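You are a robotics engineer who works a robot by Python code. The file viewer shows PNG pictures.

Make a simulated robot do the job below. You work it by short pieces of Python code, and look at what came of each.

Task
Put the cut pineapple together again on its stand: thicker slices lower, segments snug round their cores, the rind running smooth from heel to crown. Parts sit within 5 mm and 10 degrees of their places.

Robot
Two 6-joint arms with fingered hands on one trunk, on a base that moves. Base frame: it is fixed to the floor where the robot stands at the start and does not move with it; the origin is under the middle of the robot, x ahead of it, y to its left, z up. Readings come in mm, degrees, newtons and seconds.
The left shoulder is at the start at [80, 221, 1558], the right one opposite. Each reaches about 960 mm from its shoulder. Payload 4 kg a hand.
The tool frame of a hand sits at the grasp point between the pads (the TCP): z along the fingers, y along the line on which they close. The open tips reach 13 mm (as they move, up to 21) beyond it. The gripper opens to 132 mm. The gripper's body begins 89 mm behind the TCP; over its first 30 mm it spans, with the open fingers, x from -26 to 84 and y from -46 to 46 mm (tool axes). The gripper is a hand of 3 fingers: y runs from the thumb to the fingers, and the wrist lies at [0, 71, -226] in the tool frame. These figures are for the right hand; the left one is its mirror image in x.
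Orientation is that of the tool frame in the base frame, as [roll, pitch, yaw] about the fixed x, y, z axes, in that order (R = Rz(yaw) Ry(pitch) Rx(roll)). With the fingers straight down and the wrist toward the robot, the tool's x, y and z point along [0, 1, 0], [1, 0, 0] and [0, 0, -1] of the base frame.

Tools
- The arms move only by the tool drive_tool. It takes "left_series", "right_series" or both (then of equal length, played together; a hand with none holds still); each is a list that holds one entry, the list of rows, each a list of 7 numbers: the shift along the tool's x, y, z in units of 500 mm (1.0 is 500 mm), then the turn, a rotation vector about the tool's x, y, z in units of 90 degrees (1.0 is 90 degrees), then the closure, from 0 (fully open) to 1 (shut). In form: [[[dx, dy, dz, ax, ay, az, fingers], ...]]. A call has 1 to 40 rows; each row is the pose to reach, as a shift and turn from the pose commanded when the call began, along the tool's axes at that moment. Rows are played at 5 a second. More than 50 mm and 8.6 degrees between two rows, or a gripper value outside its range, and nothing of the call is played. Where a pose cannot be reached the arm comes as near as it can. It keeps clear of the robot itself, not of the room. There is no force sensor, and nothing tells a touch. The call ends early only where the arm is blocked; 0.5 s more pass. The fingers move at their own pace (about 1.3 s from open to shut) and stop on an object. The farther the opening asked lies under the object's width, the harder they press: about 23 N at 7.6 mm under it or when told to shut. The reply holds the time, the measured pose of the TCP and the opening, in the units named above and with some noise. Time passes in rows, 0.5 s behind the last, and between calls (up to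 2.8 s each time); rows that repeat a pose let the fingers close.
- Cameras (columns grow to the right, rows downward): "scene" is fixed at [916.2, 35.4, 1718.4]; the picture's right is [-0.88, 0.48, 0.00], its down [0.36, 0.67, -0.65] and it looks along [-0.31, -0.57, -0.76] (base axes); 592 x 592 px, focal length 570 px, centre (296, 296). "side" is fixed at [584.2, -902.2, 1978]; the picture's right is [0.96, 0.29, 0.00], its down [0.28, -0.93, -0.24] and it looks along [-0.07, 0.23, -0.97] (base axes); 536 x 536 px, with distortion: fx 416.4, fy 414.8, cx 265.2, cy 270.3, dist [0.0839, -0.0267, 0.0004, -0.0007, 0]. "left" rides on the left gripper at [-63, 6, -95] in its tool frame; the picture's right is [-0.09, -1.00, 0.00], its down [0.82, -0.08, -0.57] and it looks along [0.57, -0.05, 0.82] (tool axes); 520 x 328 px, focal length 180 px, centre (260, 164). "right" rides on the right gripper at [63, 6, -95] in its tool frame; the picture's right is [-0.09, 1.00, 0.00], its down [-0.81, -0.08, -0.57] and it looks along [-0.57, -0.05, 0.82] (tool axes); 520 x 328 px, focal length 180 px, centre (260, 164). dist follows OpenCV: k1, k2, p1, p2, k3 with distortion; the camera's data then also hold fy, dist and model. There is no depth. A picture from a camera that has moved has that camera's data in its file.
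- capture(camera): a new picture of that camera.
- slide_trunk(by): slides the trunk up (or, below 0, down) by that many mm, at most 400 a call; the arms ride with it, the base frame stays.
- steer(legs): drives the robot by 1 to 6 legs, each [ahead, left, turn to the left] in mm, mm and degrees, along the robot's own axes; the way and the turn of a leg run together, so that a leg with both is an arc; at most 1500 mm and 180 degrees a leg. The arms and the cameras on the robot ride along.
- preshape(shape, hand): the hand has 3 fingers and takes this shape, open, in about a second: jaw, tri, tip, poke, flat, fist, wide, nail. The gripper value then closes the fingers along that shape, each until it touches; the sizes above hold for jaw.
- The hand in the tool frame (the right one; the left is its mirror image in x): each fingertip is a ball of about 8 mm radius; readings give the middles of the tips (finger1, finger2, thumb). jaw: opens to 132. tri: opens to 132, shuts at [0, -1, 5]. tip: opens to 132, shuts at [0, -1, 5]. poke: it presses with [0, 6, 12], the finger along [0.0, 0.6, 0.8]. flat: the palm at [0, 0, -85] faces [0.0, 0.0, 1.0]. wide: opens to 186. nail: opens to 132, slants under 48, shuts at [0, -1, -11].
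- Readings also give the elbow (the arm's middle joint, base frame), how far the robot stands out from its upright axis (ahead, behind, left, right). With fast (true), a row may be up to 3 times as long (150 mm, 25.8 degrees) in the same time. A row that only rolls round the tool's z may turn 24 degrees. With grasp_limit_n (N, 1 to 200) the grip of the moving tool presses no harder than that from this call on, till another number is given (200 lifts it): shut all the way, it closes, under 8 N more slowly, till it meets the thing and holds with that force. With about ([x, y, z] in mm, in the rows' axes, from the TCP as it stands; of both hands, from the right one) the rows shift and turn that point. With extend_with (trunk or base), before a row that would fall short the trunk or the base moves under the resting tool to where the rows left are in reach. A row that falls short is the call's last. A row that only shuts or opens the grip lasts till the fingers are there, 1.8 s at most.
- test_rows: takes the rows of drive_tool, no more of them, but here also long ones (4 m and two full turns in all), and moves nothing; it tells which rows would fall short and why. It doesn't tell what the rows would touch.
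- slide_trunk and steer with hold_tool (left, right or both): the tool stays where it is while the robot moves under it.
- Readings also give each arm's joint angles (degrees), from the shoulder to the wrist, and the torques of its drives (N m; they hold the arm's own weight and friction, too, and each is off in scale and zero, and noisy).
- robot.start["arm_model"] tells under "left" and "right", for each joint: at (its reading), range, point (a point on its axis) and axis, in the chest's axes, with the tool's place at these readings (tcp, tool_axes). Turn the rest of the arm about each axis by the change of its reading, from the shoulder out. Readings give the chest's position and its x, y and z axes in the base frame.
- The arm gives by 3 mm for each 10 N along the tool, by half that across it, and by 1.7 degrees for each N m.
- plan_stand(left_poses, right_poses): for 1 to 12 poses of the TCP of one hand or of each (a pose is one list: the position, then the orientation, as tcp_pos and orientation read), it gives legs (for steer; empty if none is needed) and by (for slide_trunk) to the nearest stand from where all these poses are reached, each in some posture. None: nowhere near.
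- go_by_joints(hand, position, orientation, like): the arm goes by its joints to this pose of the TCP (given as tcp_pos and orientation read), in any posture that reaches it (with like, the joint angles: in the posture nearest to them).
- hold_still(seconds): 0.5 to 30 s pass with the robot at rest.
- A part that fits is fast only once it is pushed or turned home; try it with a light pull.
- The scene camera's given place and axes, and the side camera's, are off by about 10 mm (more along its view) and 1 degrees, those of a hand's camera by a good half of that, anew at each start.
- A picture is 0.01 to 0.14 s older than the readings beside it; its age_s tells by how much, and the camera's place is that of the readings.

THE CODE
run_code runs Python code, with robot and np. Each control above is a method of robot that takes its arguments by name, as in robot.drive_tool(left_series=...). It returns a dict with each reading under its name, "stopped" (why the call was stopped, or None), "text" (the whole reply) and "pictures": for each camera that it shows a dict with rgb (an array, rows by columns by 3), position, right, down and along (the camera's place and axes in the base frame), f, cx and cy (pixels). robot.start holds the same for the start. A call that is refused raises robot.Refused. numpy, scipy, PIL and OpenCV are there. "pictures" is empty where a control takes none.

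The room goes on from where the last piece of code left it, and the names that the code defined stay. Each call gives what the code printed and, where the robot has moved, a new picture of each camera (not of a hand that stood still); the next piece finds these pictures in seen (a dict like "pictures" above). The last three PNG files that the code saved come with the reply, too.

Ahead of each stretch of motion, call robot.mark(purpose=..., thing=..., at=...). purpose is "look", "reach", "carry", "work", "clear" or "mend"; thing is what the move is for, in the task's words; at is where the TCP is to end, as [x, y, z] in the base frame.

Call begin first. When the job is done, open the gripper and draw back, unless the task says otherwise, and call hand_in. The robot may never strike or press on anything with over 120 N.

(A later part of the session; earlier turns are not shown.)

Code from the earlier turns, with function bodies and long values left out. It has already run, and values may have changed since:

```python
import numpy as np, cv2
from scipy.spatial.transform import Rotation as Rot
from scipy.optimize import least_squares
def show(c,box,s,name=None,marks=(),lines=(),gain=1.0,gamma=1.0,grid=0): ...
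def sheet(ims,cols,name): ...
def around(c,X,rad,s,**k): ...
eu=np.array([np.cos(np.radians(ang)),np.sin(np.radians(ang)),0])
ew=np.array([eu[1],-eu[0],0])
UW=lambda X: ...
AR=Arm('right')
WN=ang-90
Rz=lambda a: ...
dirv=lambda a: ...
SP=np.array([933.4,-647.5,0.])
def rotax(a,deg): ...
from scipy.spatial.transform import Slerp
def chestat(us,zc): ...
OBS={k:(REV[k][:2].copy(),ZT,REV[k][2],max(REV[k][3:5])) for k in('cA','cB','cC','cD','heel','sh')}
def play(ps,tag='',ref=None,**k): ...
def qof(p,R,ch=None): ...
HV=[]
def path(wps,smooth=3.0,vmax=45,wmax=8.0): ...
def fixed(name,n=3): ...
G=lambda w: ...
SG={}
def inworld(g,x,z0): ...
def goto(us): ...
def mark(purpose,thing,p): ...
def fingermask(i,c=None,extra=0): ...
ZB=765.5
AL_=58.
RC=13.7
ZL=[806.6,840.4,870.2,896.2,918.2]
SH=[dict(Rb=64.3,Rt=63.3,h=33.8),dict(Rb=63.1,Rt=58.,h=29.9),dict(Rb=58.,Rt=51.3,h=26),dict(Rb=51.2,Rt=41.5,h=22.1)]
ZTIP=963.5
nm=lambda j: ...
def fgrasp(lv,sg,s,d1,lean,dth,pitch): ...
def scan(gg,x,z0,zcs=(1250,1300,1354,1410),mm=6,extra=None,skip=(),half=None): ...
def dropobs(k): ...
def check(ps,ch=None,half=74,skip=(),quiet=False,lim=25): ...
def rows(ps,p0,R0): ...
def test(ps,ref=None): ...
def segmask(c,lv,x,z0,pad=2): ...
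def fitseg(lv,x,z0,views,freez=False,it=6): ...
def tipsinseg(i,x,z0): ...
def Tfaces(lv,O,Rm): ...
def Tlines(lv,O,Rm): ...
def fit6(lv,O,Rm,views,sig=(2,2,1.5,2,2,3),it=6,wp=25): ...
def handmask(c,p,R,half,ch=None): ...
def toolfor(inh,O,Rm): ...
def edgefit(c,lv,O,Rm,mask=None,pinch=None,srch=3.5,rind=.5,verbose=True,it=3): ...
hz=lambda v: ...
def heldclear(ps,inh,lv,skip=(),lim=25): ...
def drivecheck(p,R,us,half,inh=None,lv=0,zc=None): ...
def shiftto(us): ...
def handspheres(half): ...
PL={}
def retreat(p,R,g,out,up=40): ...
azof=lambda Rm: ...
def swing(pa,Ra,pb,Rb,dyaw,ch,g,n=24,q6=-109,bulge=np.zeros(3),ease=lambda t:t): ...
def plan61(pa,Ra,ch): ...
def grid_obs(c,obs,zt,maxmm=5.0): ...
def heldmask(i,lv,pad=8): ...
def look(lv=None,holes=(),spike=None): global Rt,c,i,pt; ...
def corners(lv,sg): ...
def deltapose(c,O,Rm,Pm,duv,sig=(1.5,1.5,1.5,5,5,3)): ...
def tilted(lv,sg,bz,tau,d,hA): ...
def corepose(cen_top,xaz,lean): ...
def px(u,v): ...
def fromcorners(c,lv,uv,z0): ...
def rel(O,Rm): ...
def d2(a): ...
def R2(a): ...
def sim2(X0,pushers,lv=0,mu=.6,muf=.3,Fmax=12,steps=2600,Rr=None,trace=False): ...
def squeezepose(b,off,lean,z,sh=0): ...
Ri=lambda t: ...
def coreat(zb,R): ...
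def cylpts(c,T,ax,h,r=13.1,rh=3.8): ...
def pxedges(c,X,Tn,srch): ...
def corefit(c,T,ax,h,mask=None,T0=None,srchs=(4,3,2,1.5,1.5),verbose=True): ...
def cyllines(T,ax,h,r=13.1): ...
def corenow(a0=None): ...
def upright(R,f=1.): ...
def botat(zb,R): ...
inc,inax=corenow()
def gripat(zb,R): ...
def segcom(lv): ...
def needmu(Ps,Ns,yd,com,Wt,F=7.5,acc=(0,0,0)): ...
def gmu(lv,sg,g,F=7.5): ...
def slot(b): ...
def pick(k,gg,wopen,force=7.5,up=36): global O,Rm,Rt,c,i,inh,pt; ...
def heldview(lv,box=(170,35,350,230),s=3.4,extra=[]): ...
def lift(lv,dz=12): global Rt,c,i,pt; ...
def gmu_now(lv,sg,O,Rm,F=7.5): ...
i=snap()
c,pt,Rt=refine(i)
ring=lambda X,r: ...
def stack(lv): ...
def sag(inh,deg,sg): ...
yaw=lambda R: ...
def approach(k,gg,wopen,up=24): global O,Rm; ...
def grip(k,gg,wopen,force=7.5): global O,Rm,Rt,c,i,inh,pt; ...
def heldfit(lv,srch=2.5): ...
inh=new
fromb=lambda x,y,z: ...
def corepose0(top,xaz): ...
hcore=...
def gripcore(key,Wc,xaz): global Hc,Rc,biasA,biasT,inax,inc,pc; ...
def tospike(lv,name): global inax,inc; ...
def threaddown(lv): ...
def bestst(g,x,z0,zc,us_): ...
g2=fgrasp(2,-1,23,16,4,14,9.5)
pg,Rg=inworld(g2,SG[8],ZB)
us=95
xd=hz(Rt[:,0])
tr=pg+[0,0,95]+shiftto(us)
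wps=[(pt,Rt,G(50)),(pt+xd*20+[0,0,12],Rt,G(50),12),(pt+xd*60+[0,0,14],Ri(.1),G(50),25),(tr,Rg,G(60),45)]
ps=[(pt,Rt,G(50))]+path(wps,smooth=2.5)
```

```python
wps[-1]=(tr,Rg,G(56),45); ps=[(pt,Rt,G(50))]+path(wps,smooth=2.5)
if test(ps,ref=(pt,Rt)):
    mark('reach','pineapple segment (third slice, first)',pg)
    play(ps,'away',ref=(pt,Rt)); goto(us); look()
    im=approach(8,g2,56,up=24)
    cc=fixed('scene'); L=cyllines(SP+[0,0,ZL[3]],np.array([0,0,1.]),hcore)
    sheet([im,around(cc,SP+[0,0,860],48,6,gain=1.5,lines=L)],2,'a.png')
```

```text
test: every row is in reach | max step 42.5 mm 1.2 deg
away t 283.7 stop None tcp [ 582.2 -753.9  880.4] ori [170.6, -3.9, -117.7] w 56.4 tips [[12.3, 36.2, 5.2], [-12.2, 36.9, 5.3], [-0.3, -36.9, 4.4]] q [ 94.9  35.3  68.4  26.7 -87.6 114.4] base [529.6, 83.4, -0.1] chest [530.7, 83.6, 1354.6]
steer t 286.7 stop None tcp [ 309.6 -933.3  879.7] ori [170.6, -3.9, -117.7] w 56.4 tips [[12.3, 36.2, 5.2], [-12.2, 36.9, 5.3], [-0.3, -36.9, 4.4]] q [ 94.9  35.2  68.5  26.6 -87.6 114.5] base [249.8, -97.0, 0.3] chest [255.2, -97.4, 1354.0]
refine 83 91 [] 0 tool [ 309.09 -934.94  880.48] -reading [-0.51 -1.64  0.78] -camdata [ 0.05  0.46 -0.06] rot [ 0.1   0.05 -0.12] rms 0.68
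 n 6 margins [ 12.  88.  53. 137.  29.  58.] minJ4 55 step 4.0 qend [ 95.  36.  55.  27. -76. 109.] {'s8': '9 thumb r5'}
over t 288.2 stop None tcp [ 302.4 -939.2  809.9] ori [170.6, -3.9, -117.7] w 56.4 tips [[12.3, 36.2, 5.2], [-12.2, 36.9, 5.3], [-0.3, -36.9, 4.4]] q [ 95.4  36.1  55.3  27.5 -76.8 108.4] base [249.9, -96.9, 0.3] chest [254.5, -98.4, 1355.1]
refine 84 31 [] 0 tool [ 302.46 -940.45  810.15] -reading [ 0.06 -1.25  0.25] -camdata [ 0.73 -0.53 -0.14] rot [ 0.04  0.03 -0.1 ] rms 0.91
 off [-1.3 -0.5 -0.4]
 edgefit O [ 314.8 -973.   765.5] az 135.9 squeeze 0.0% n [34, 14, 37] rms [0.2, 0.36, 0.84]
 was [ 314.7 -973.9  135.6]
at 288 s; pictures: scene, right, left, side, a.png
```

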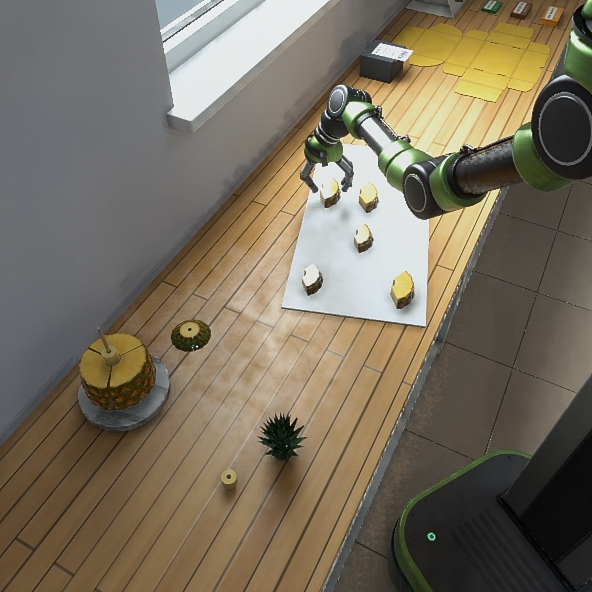

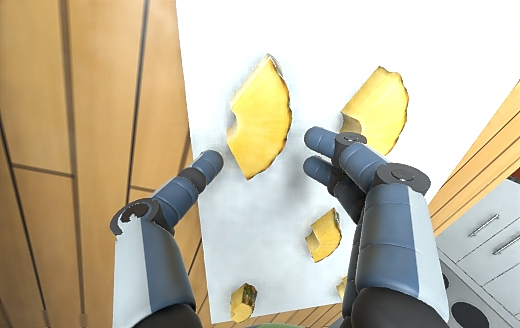

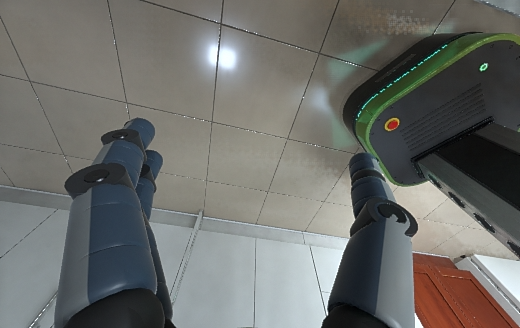

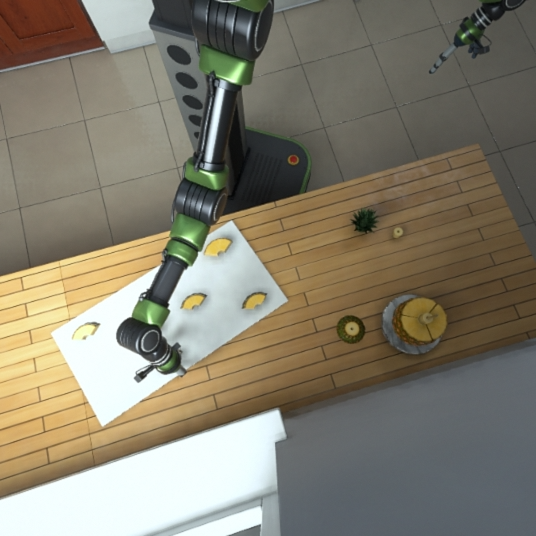

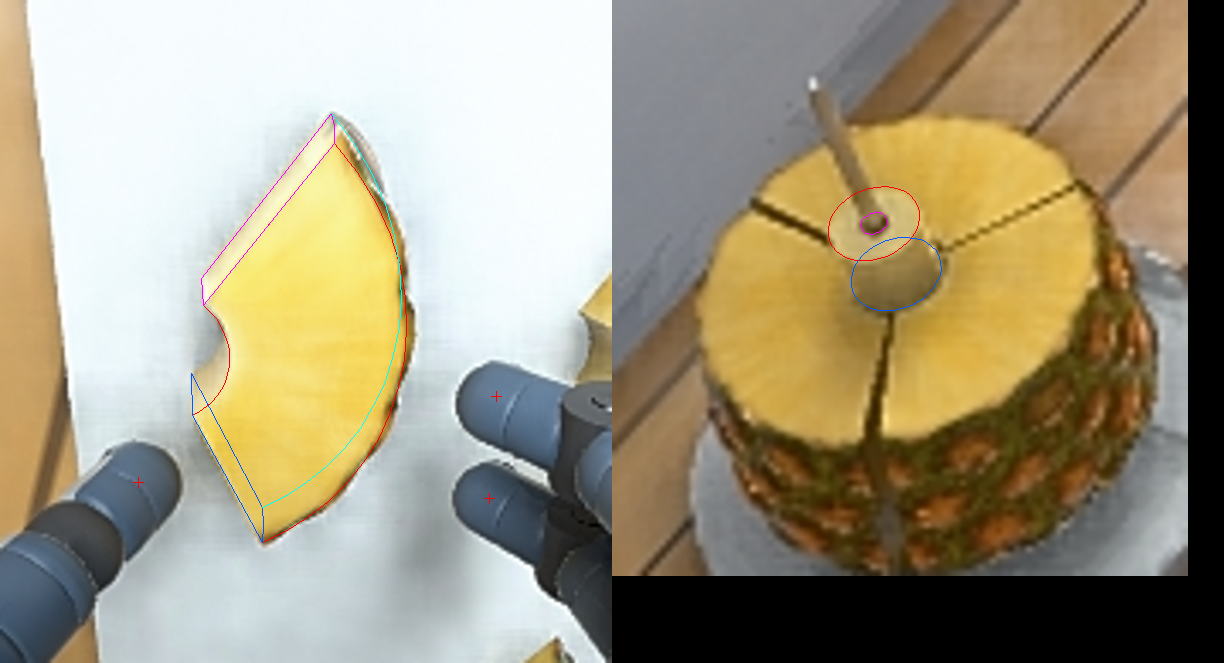

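```python
def centred(g,f=1.):
    y=g[1][:,1]; t=[(a-g[3][2])@y for a in g[3][:2]]; return (g[0]+y*f*(max(t)-np.mean(t))/2,g[1],max(t)-16,g[3])
g2c=centred(g2,.8); print(g2c[2],g2c[0]-g2[0])
im1=grip(8,g2c,56)
bz=WN+300; b_=dirv(bz); pf,Rf=toolfor(inh,SP+[0,0,ZL[2]],Rz(bz)); mark('carry','pineapple segment (third slice, first)',pf)
im2=lift(2); sheet([im1,im2],2,'a.png'); new=heldfit(2)
print(pf,yaw(Rf)); check([(pf+b_*20+[0,0,15],Rf),(pf,Rf)],half=30,lim=45)
```

```text
45.600000000002204 [1.9 0.5 0.3]
grip t 290.9 stop None tcp [ 302.1 -936.6  786.6] ori [170.6, -3.9, -117.7] w 39.6 tips [[12.0, 30.8, 5.6], [-11.3, 19.1, 5.2], [0.0, -31.9, 3.9]] q [ 95.4  36.1  51.5  28.  -73.4 106.5] base [249.9, -96.9, 0.3] chest [254.5, -98.4, 1355.1]
refine 85 13 [] 0 tool [ 302.41 -937.55  787.14] -reading [ 0.31 -0.95  0.54] -camdata [ 0.39  0.15 -0.26] rot [-0.04  0.06 -0.05] rms 0.96
 off [0.5 0.6 0.2]
 edgefit O [ 315.3 -973.6  765.5] az 135.8 squeeze -1.8% n [34, 14, 37] rms [0.15, 0.37, 0.58]
 was [ 314.8 -973.   135.9]
 mu ((0.52734375, [np.float64(5.8), np.float64(8.9), np.float64(13.4)]), array([[ 60.9,   3.6,  22. ],
       [ 56.4, -21.9,  18.9],
       [  4.7, -25.1,  12.6]]))
lift t 292.3 stop None tcp [ 303.  -937.3  797.9] ori [170.6, -3.9, -117.7] w 35.3 tips [[12.3, 27.4, 4.9], [-11.6, 17.3, 5.6], [0.9, -28.0, 4.0]] q [ 95.4  35.7  54.1  27.7 -75.4 107.6] base [249.9, -96.9, 0.3] chest [254.5, -98.6, 1355.1]
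refine 86 21 [] 0 tool [ 302.81 -937.76  799.25] -reading [-0.19 -0.46  1.35] -camdata [0.37 0.2  0.91] rot [ 0.06  0.08 -0.03] rms 0.94
 edgefit O [ 315.5 -975.8  777.6] az 138.3 squeeze 4.9% n [34, 14, 37] rms [0.26, 0.5, 0.75]
 moved [ 1.9 -0.7  0. ] turn 2.43
[ 901.3 -669.4  891.8] -9.678689712970524
 n 2 margins [ 71.  69.  32. 135.  14. 106.] minJ4 34 step 3.0 qend [ 35.  55.  34.  29. -98.  66.] {'spike': '14 thumb r1', 'heel': '34 thumb r1', 'ring1': '4 thumb r1', 'core': '4 thumb r1'}
at 292 s; pictures: scene, right, side, a.png
```

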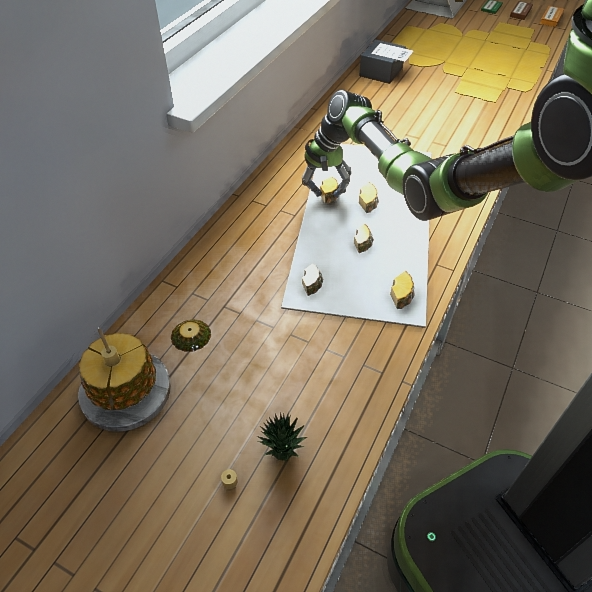

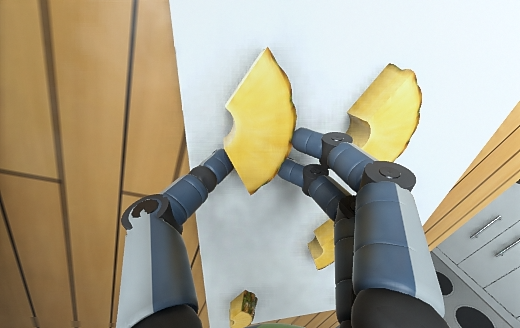

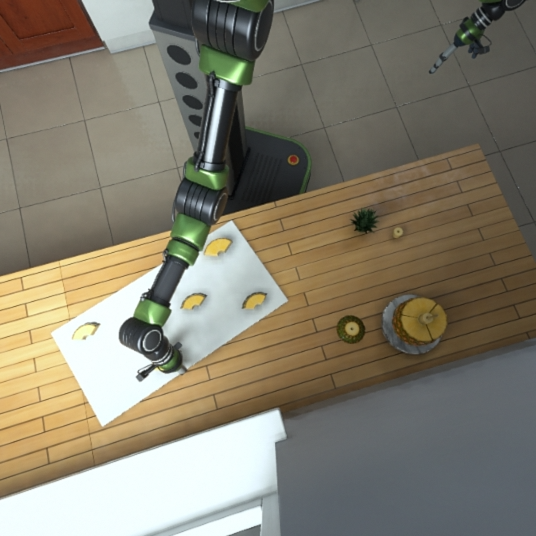

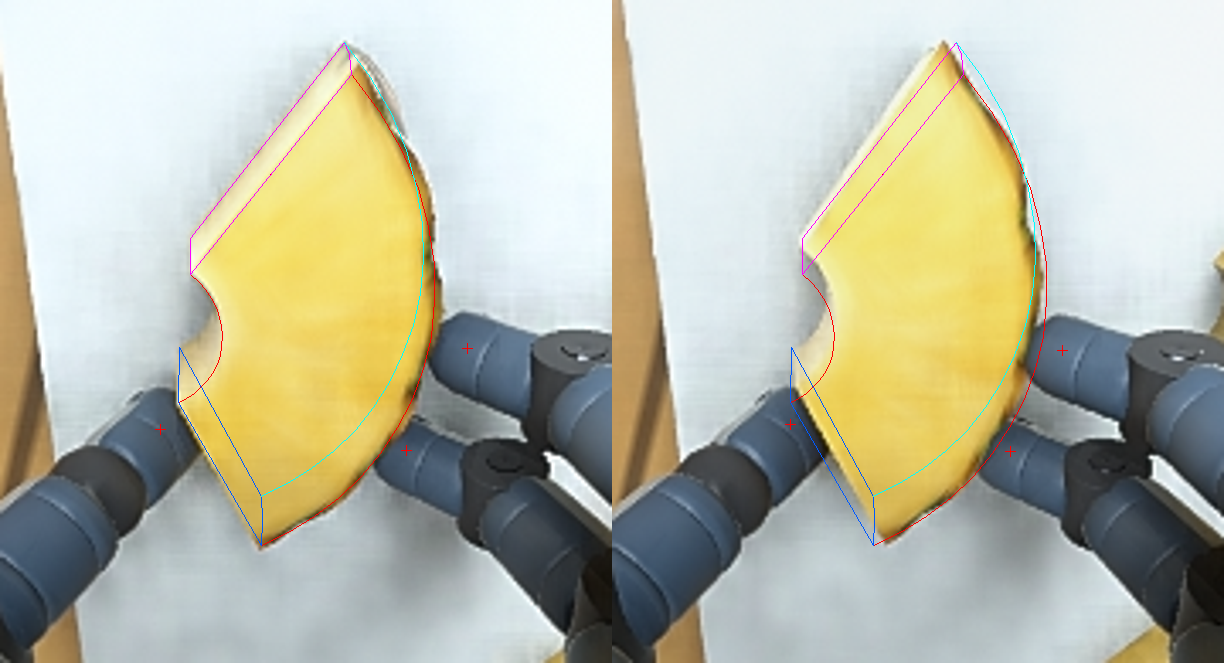

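```python
def segedges(lv):
    s_=SH[lv]; h=s_['h']; Z=np.array([0,0,1.]); P=[];T=[];K=[]
    for sg in(1,-1):
        for s in np.arange(RC+2,s_['Rt']-2,2.): P.append(dirv(sg*AL_)*s+Z*h); T.append(dirv(sg*AL_)); K.append(0 if sg>0 else 1)
        for s in np.arange(RC+2,s_['Rb']-2,2.): P.append(dirv(sg*AL_)*s); T.append(dirv(sg*AL_)); K.append(4 if sg>0 else 5)
        for z in np.arange(3,h-2,3.): P.append(dirv(sg*AL_)*RC+Z*z); T.append(Z); K.append(6 if sg>0 else 7)
    for a in np.arange(-46,47,7.): P.append(dirv(a)*RC+Z*h); T.append(dirv(a+90)); K.append(2)
    for a in np.arange(-54,55,3.): P.append(dirv(a)*(s_['Rt']+.3)+Z*h); T.append(dirv(a+90)); K.append(3)
    return np.array(P),np.array(T),np.array(K)
def squeezed(X,m,yd,sq): d=X-m; a=(d@yd)[:,None]*yd; return m+d-a*sq+(d-a)*sq*.4
def fit6(cams,lv,O,Rm,yd,kinds,sq=.04,srchs=(4,3,2,1.5),sig=(2,2,2,8,8,5),masks=None):
    P,T,K=segedges(lv); com=segcom(lv)[0]; O0,R0=O.copy(),Rm.copy(); y=np.r_[np.zeros(6),sq*100]
    def mod(y):
        Q=Rot.from_rotvec(np.radians(y[3:6])).as_matrix(); m=O0+R0@com; O1=m+y[:3]+Q@(O0-m); R1=Q@R0
        return O1,R1,squeezed(P@R1.T+O1,m+y[:3],yd,y[6]/100)
    for sr in srchs:
        O1,R1,X=mod(y); E=[]
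        for j,(cm,kd) in enumerate(zip(cams,kinds)):
            sel=np.isin(K,kd); e,n,ok=pxedges(cm,X[sel],T[sel]@R1.T,sr if j==0 else min(sr,1.5))
            if masks and masks[j] is not None: uv=cm.proj(X[sel]).astype(int); ok&=~masks[j][uv[:,1],uv[:,0]]
            E.append((cm,sel,e,n,ok*np.where(K[sel]==3,.4,1)))
        def f(y): X=mod(y)[2]; return np.concatenate([w*((cm.proj(X[sel])-e)*n).sum(1)/.5 for cm,sel,e,n,w in E]+[y[:6]/np.array(sig),[(y[6]-sq*100)/1.5]])
        so=least_squares(f,y,loss='soft_l1'); y=so.x
    O1,R1,X=mod(y); print(' fit6',y.round(1),'cost %.0f'%so.cost,'O',O1,'az %.1f'%azof(R1),'up',np.degrees(R1[:2,2]).round(1)); return O1,R1,[X[K==k] for k in sorted(set(kinds[0]))]
inh0=inh; ims=[]
for dg in(4,8,12):
    t_=sag(inh0,dg,-1); Q=rotax(np.array([0,0,1.]),2.4); O,Rm=pt+Rt@t_[0],Rt@t_[1]; m=O+Rm@segcom(2)[0]; O=m+Q@(O-m); Rm=Q@Rm
    O1,R1,L=fit6([c],2,O,Rm,Rt[:,1],[(0,1,2,3,4)]); print('   corner B bottom z',(O1+R1@(dirv(58)*58))[2]-ZB,'A',(O1+R1@(dirv(-58)*58))[2]-ZB)
    ims.append(show(c,(210,35,310,205),4,lines=L+[L[0]]))
sheet(ims+[show(c,(210,35,310,205),4)],4,'a.png')
cc=fixed('scene'); cs=fixed('side'); L=Tlines(2,O1,R1)
sheet([around(cs,pt,25,12,lines=L),around(cc,pt,25,12,lines=L)],2,'b.png')
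```

```text
fit6 [-1.5 -1.5 -0.9  4.2  0.5  0.5  3.9] cost 6 O [ 315.4 -972.2  773.3] az 138.3 up [-1.2 -7.7]
   corner B bottom z 4.484487582373276 A 15.69076420316992
 fit6 [-1.5 -2.   0.1  0.7  1.9  1.2  3.8] cost 6 O [ 315.5 -972.1  773.3] az 138.3 up [-1.4 -7.8]
   corner B bottom z 4.218308095522843 A 15.788470683943274
 fit6 [-1.6 -2.5  1.1 -2.7  3.4  1.9  3.8] cost 7 O [ 315.5 -972.1  773.3] az 138.3 up [-1.7 -7.8]
   corner B bottom z 3.979536068176344 A 15.888338680913876
at 292 s; pictures: a.png, b.png
```

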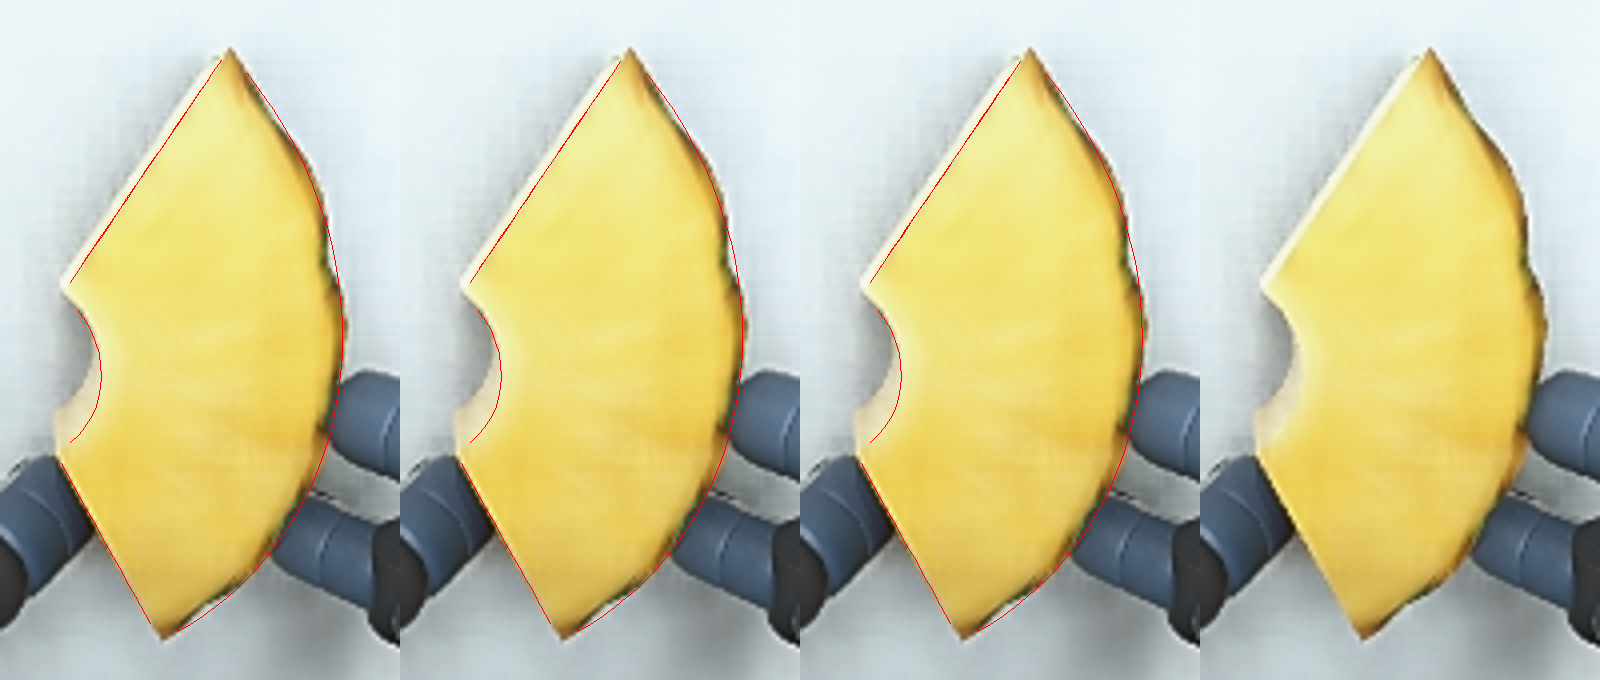

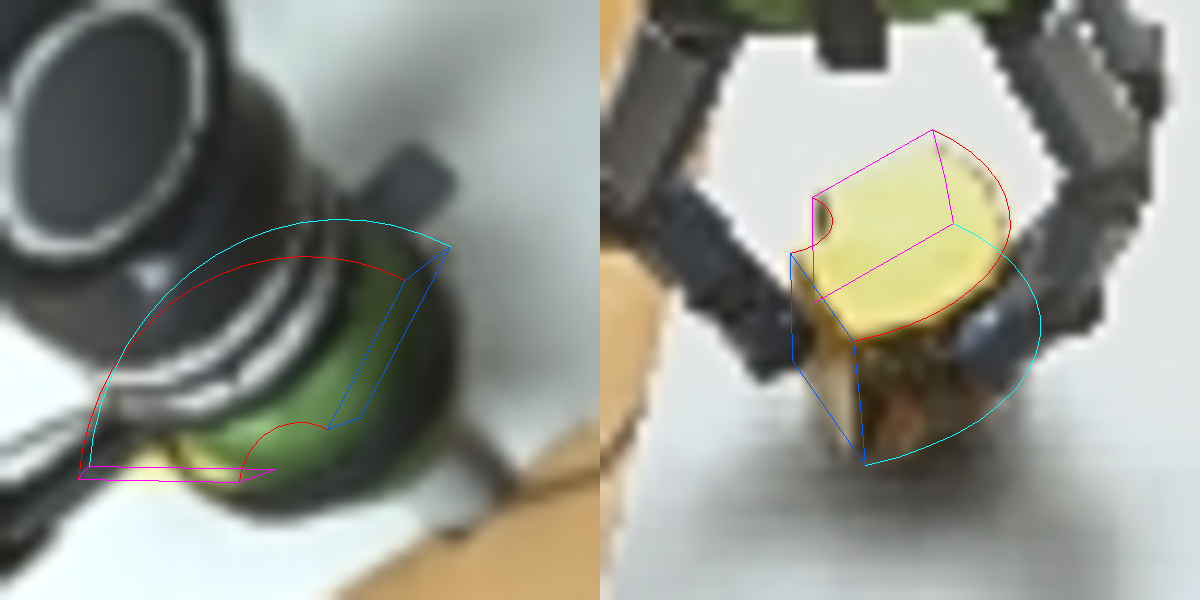

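```python
inh=(Rt.T@(O1-pt),Rt.T@R1); print(gmu_now(2,-1,O1,R1))
def heldfit6(lv,kinds=(0,1,2,3),**k):
    O1,R1,L=fit6([c],lv,pt+Rt@inh[0],Rt@inh[1],Rt[:,1],[kinds],srchs=(2.5,2,1.5),**k); new=(Rt.T@(O1-pt),Rt.T@R1); com=segcom(lv)[0]
    print(' moved',(new[0]+new[1]@com-inh[0]-inh[1]@com).round(2),'turn',np.degrees(Rot.from_matrix(new[1]@inh[1].T).as_rotvec()).round(1)); return new
Rl=Rz(azof(R1))@inh[1].T; cA_=c
play(path([(pt,Rt,1),(pt+[0,0,38],Rl,1,9)],smooth=2,wmax=3),'lift',ref=(pt,Rt)); look(lv=2); new=heldfit6(2,(0,1,2,3,4))
sheet([show(cA_,(200,35,330,205),4,grid=20),show(c,(200,35,330,205),4,grid=20)],2,'a.png')
pf,Rf=toolfor(new,SP+[0,0,ZL[2]],Rz(bz)); print(pf,Rot.from_matrix(Rf).as_euler('xyz',degrees=True)); check([(pf+b_*20+[0,0,15],Rf),(pf,Rf)],half=30,lim=45)
```

```text
((0.55078125, [np.float64(5.3), np.float64(12.0), np.float64(11.8)]), array([[ 58.1,  -1.1,  22.5],
       [ 54. , -25.9,  15.7],
       [  7.1, -24.2,  14.2]]))
lift t 294.1 stop None tcp [ 302.5 -937.1  836.5] ori [172.8, -11.5, -117.9] w 34.5 tips [[12.0, 25.8, 4.9], [-11.7, 15.6, 5.1], [-0.3, -27.8, 3.0]] q [ 95.1  29.3  70.4  26.5 -77.1 108.8] base [249.9, -96.9, 0.3] chest [254.5, -98.3, 1355.1]
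refine 87 37 [] 0 tool [ 302.11 -937.3   837.73] -reading [-0.39 -0.2   1.23] -camdata [ 0.21  0.25 -0.89] rot [ 0.02 -0.   -0.03] rms 0.49
 fit6 [ 0.2 -0.1 -0.6  0.4 -1.9 -0.1  4.6] cost 5 O [ 314.8 -974.9  816.3] az 137.9 up [-2.  -0.5]
 moved [-0.1 -0.3  0.6] turn [ 1.5 -1.3  0.3]
[ 898.5 -667.9  891.7] [171.2 -13.  -11.7]
 n 2 margins [ 69.  79.  51. 130.  14. 105.] minJ4 53 step 2.0 qend [ 36.  44.  53.  34. -98.  67.] {'spike': '15 thumb r1', 'heel': '34 thumb r1', 'ring1': '5 thumb r1', 'core': '5 thumb r1'}
at 294 s; pictures: scene, right, side, a.png
```

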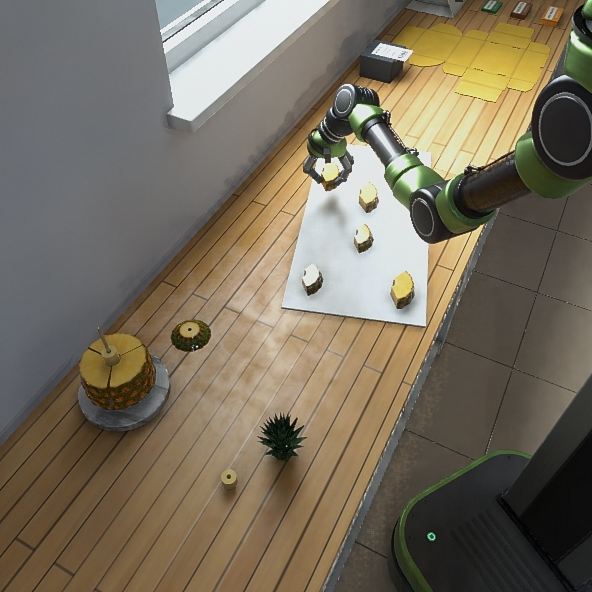

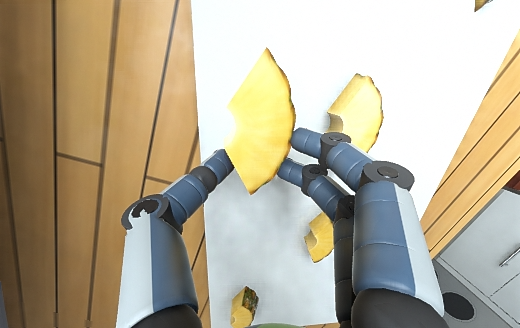

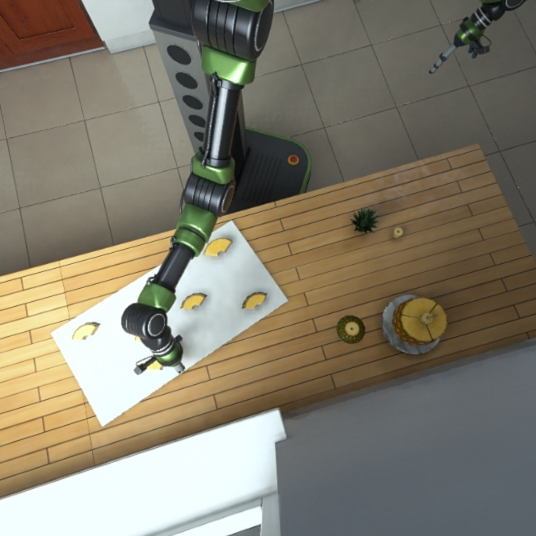

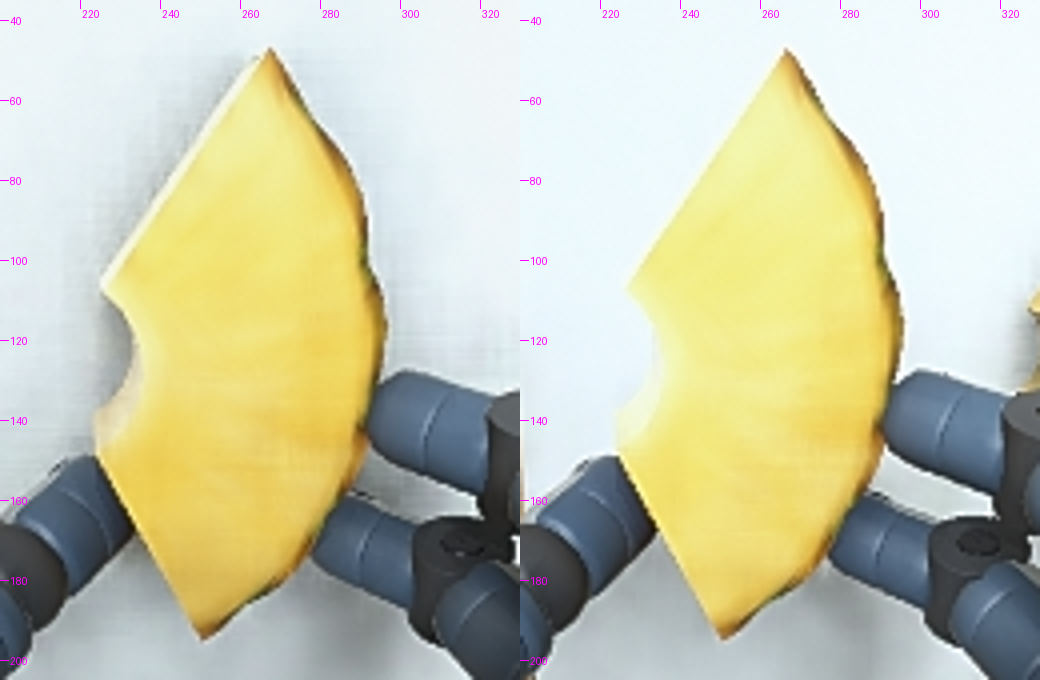

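```python
pf,Rf=toolfor(inh,SP+[0,0,ZL[2]],Rz(bz)); sl_=Slerp([0,1],Rot.from_matrix([Rt,Rf]))
pa_=pf-eu*85-ew*30+[0,0,22]
ps=path([(pt,Rt,1),(pt+(pa_-pt)*[.3,.3,.65],Ri(.25),1,32),(pa_,Ri(.88),1,36),(pf+b_*28+[0,0,12],Rf,1,16),(pf+b_*8+[0,0,5],Rf,1,8)],smooth=3.5,wmax=6); Q=check(ps,half=28,lim=45); heldclear(ps,inh,2,lim=40)
if np.array([AR.margin(q) for q in Q]).min()>2 and test(ps,ref=(pt,Rt)):
    play(ps,'near',ref=(pt,Rt)); look(lv=2,spike=np.arange(905,955,4.)); print('off',pt-ps[-1][0]); new=heldfit6(2,(0,1,2,3))
    cc=fixed('scene'); L=Tlines(2,pt+Rt@inh[0],Rt@inh[1])
    sheet([heldview(2,(130,0,370,240),2.6,stack(2)),around(cc,SP+[0,0,890],39,8,gain=1.6,lines=L)],2,'a.png')
    sheet([show(c,(200,35,330,205),3.6,grid=20),around(cc,SP+[0,0,890],39,8,gain=1.6)],2,'b.png')
```

```text
n 28 margins [ 13.  77.  48. 128.   9.  63.] minJ4 50 step 5.0 qend [  37.   46.   50.   35. -100.   66.] {'spike': '18 thumb r27', 'heel': '40 thumb r27', 'ring1': '10 thumb r27', 'core': '8 thumb r27'}
  held {'spike': '16 r27', 'heel': '35 r27', 'ring1': '5 r27', 'core': '6 r27'}
 test: every row is in reach | max step 35.1 mm 5.9 deg
near t 299.9 stop None tcp [ 896.1 -674.2  894.8] ori [172.8, -11.6, -12.1] w 34.1 tips [[12.0, 25.8, 4.9], [-11.7, 15.6, 5.1], [-0.3, -27.8, 3.0]] q [  37.7   44.8   53.    34.9 -100.9   66.8] base [249.9, -96.9, 0.3] chest [256.0, -97.3, 1354.3]
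refine 88 104 [] 13 tool [ 895.53 -674.76  895.19] -reading [-0.57 -0.56  0.39] -camdata [ 1.72  0.23 -0.38] rot [0.12 0.03 0.05] rms 3.46
off [ 0.3  0.3 -1.4]
 fit6 [ 1.6  0.3 -0.1  2.8 -1.3  0.2  3.7] cost 11 O [ 930.1 -652.   875.5] az -115.9 up [-1.3 -2.8]
 moved [ 1.4 -0.6  0.3] turn [3.  0.6 0.5]
at 300 s; pictures: scene, right, side, a.png, b.png
```

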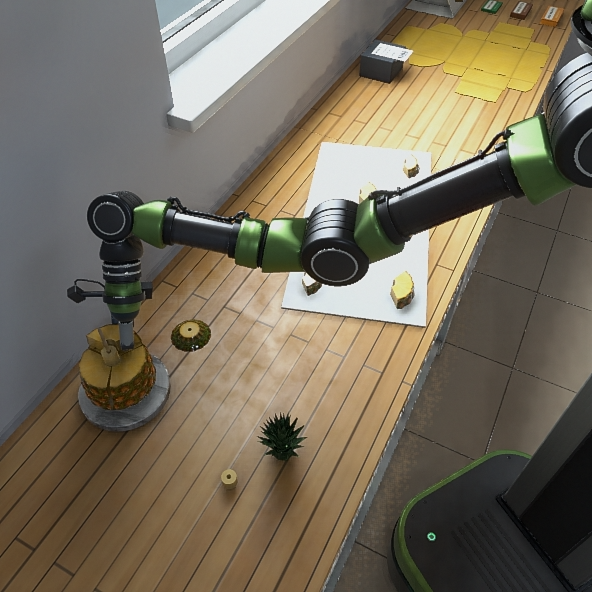

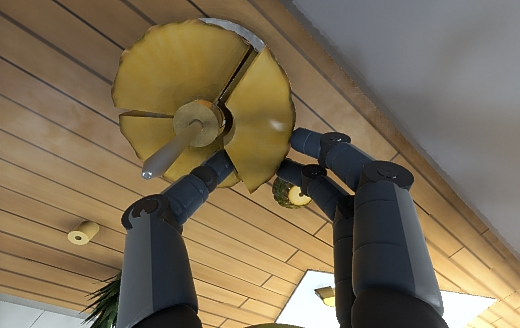

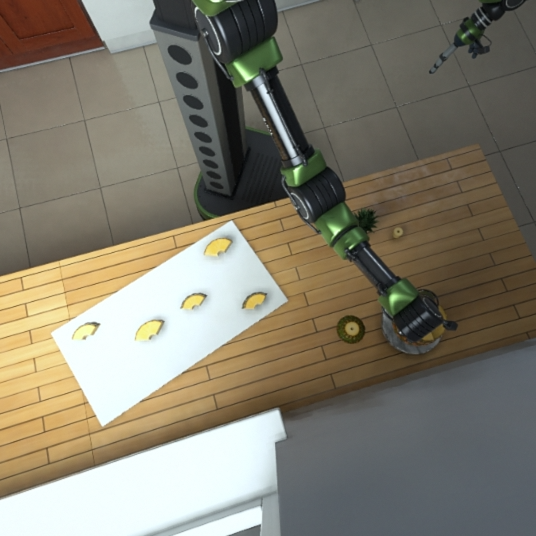

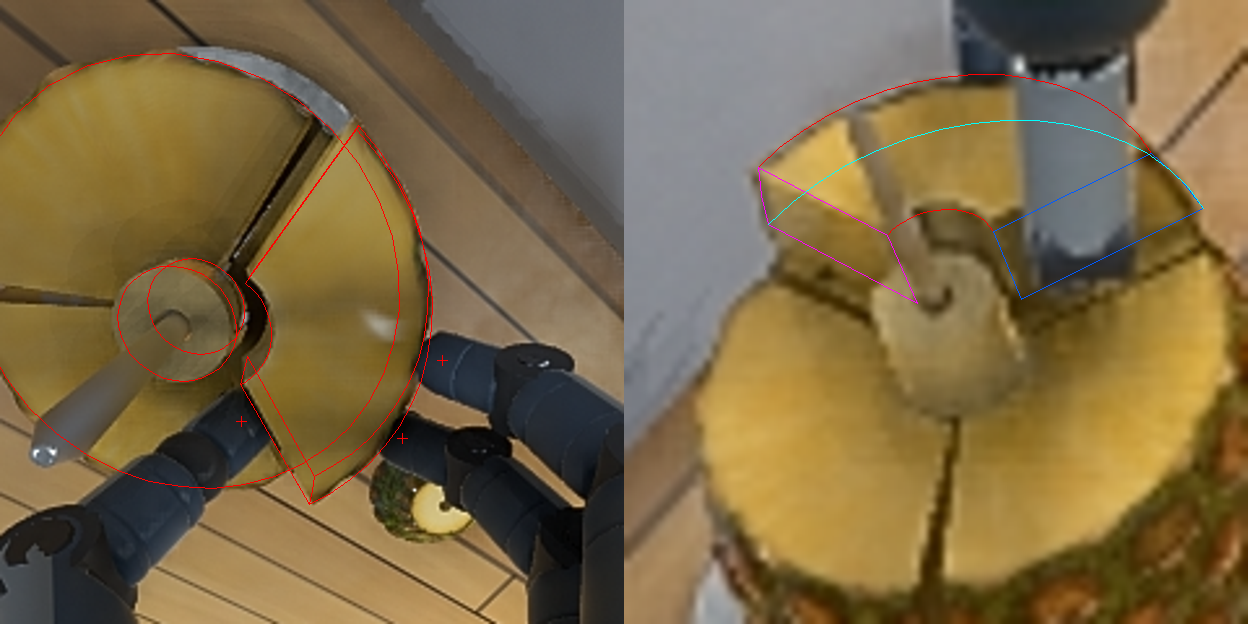

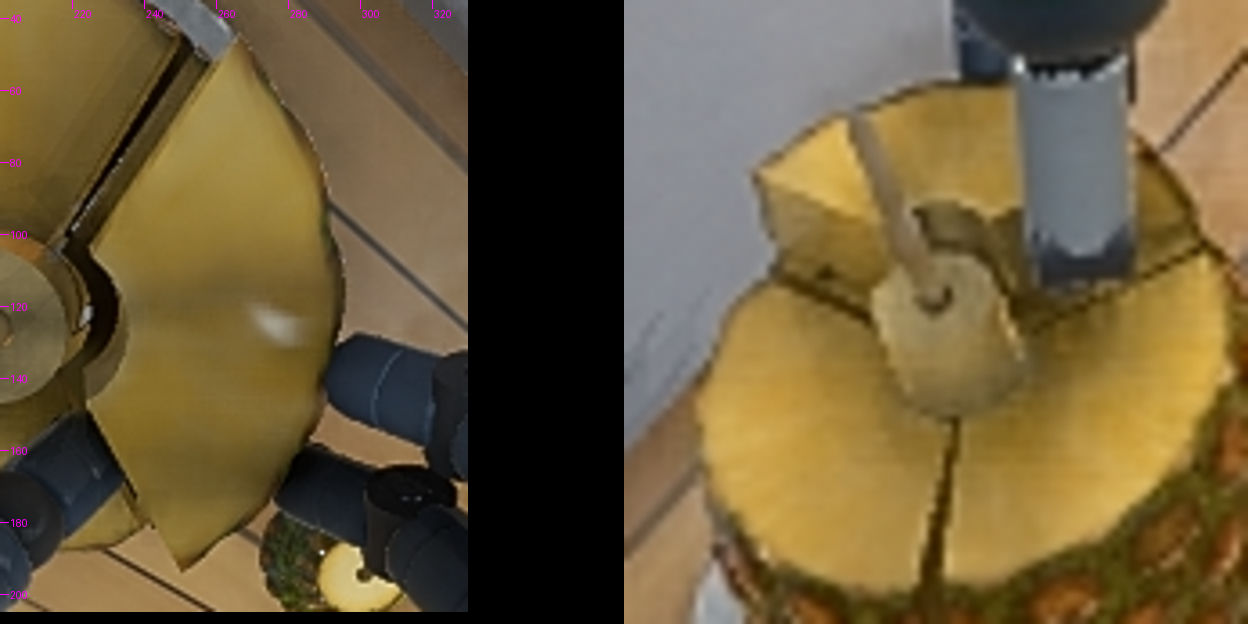

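```python
inh=(inh[0]+[.8,-.3,0],inh[1]); pf,Rf=toolfor(inh,SP+[0,0,ZL[2]],Rz(bz))
ps=path([(pt,Rt,1),(pf+b_*.2+[0,0,2],Rf,1,3),(pf+[0,0,.4],Rf,1,2)],smooth=1.5); check(ps,half=28)
play(ps,'home',ref=(pt,Rt)); look(lv=2,spike=np.arange(905,955,4.)); print('off',pt-ps[-1][0]); O,Rm=pt+Rt@inh[0],Rt@inh[1]; print(rel(O,Rm),O[2]-ZL[2])
im0=show(c,(150,20,340,220),3,lines=stack(2)[:2]+Tlines(2,O,Rm)[:1])
if np.hypot(*(O-SP)[:2])<1.3 and -1<O[2]-ZL[2]<1.8:
    play([(pt,Rt,G(52))],'open',ref=(pt,Rt)); look(spike=np.arange(905,955,4.))
    O,Rm=edgefit(c,2,O*[1,1,0]+[0,0,ZL[2]],Rz(bz),mask=fingermask(i),srch=2.5); print(rel(O,Rm)); PL[2,0]=(O,Rm)
cc=fixed('scene'); L=Tlines(2,O,Rm)
sheet([im0,show(c,(150,20,340,220),3,lines=L[:1]),around(cc,SP+[0,0,890],39,7,gain=1.6,lines=L)],3,'a.png')
```

```text
n 5 margins [ 70.  78.  48. 129.  15. 105.] minJ4 50 step 0.0 qend [ 37.  46.  51.  35. -99.  67.] {'spike': '16 thumb r4', 'ring1': '6 thumb r4', 'core': '5 thumb r4'}
home t 301.4 stop None tcp [ 897.7 -666.9  892.5] ori [172.8, -11.6, -12.1] w 32.8 tips [[11.6, 24.3, 3.4], [-12.5, 13.9, 4.4], [0.1, -24.1, 3.0]] q [  36.9   44.1   53.7   34.8 -100.5   67.5] base [249.9, -96.9, 0.3] chest [255.6, -97.2, 1354.3]
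refine 89 110 [] 13 tool [ 897.85 -666.25  891.74] -reading [ 0.15  0.65 -0.76] -camdata [0.76 0.47 0.38] rot [0.02 0.03 0.02] rms 3.94
off [-0.1  1.8 -0.1]
[ -1.5   0.9 300.1] 0.179764964528772
at 301 s; pictures: scene, right, side, a.png
```

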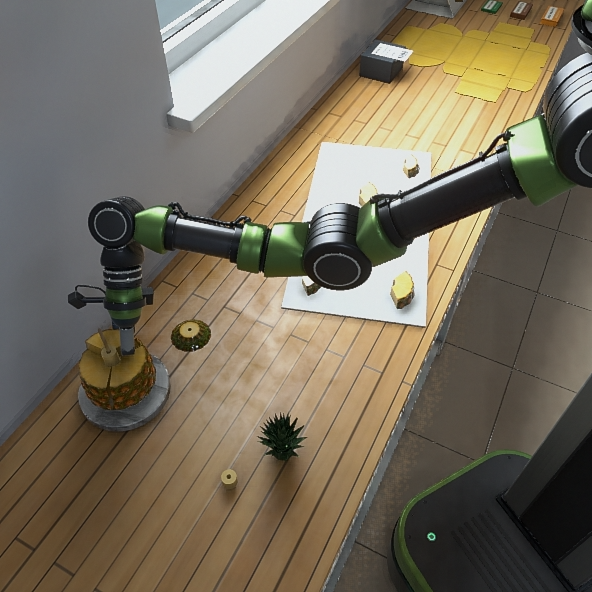

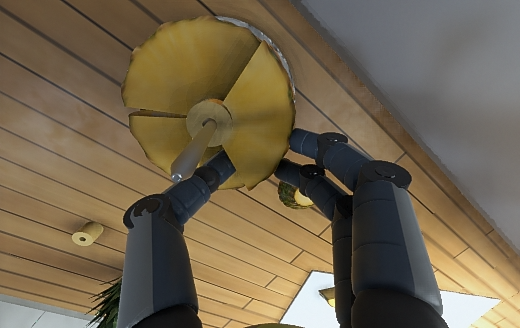

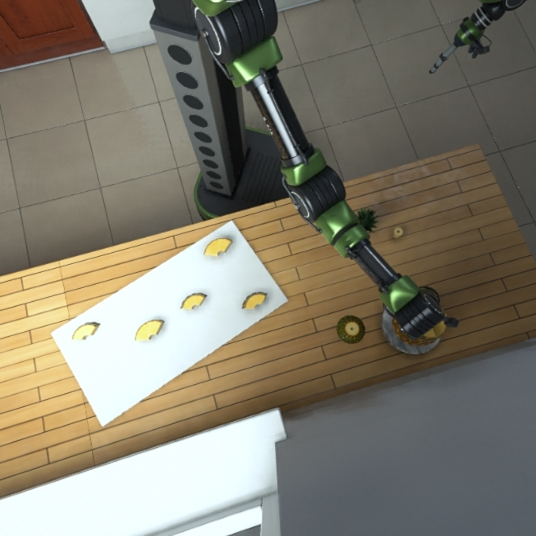

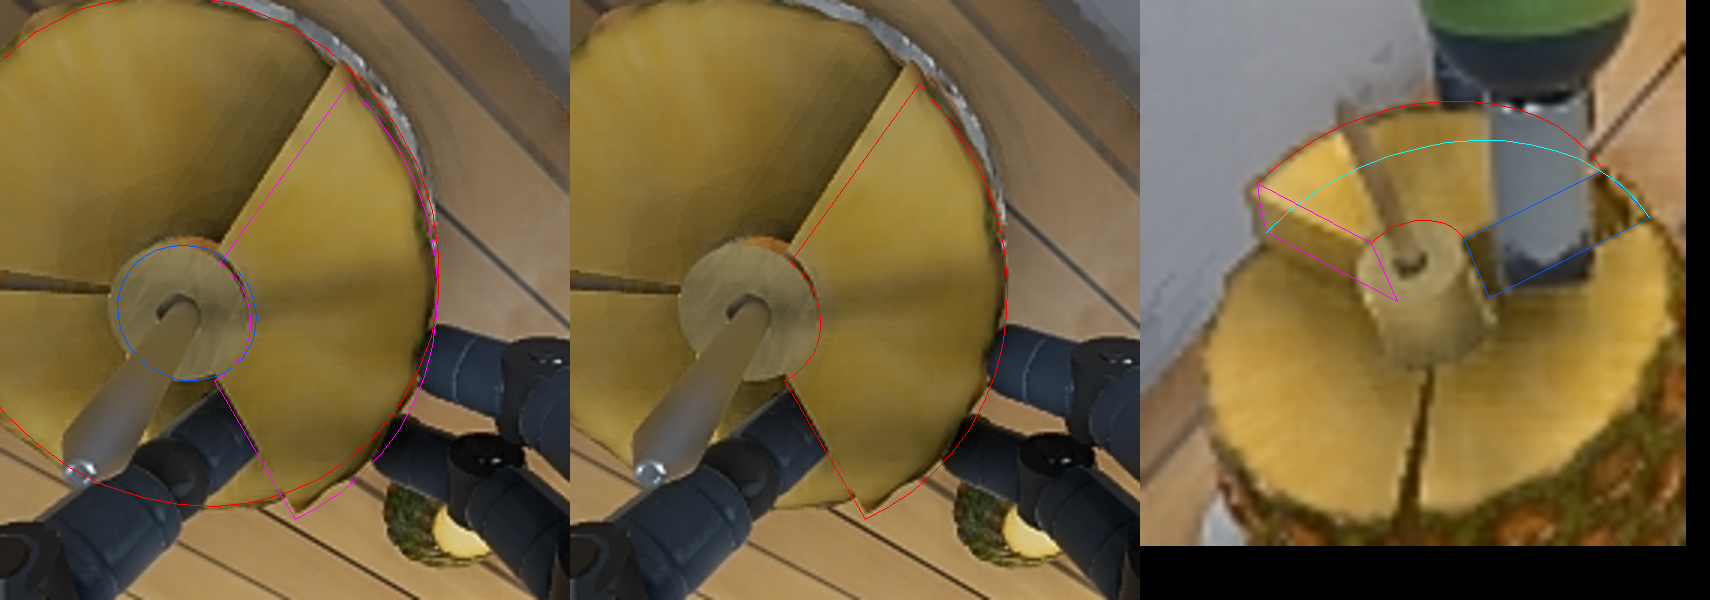

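```python
play([(pt,Rt,G(50))],'open',ref=(pt,Rt)); look(spike=np.arange(905,955,4.))
O,Rm=edgefit(c,2,fromb(-.5,2,ZL[2]),Rz(bz+1),mask=fingermask(i),srch=3.5); print(rel(O,Rm)); PL[2,0]=(O,Rm)
print('thumb',rel(pt+Rt@HV[i]['tips'][2],Rt),(pt+Rt@HV[i]['tips'][2])[2]-ZL[2])
cc=fixed('scene'); L=Tlines(2,O,Rm)
sheet([show(c,(150,0,340,220),3,lines=L[:1]+stack(2)[:2]),show(c,(150,0,340,220),3),around(cc,SP+[0,0,890],39,7,gain=1.6,lines=L)],3,'a.png')
```

```text
open t 302.5 stop None tcp [ 898.2 -666.9  892.2] ori [172.7, -11.6, -11.9] w 51.0 tips [[12.4, 32.7, 4.7], [-11.7, 31.8, 4.9], [0.5, -33.7, 3.4]] q [  37.    44.2   53.6   34.9 -100.5   67.4] base [249.9, -96.9, 0.3] chest [256.0, -97.3, 1354.3]
refine 90 107 [] 13 tool [ 898.45 -666.09  891.41] -reading [ 0.25  0.81 -0.79] -camdata [0.86 0.68 0.38] rot [ 0.   -0.08  0.03] rms 4.14
 edgefit O [ 933.1 -643.9  870.2] az -113.8 squeeze 0.0% n [34, 14, 37] rms [0.21, 0.36, 0.74]
[ -1.    2.5 302.4]
thumb [-23.4 -13.7  44.3] 13.834292590248765
at 303 s; pictures: scene, right, side, a.png
```

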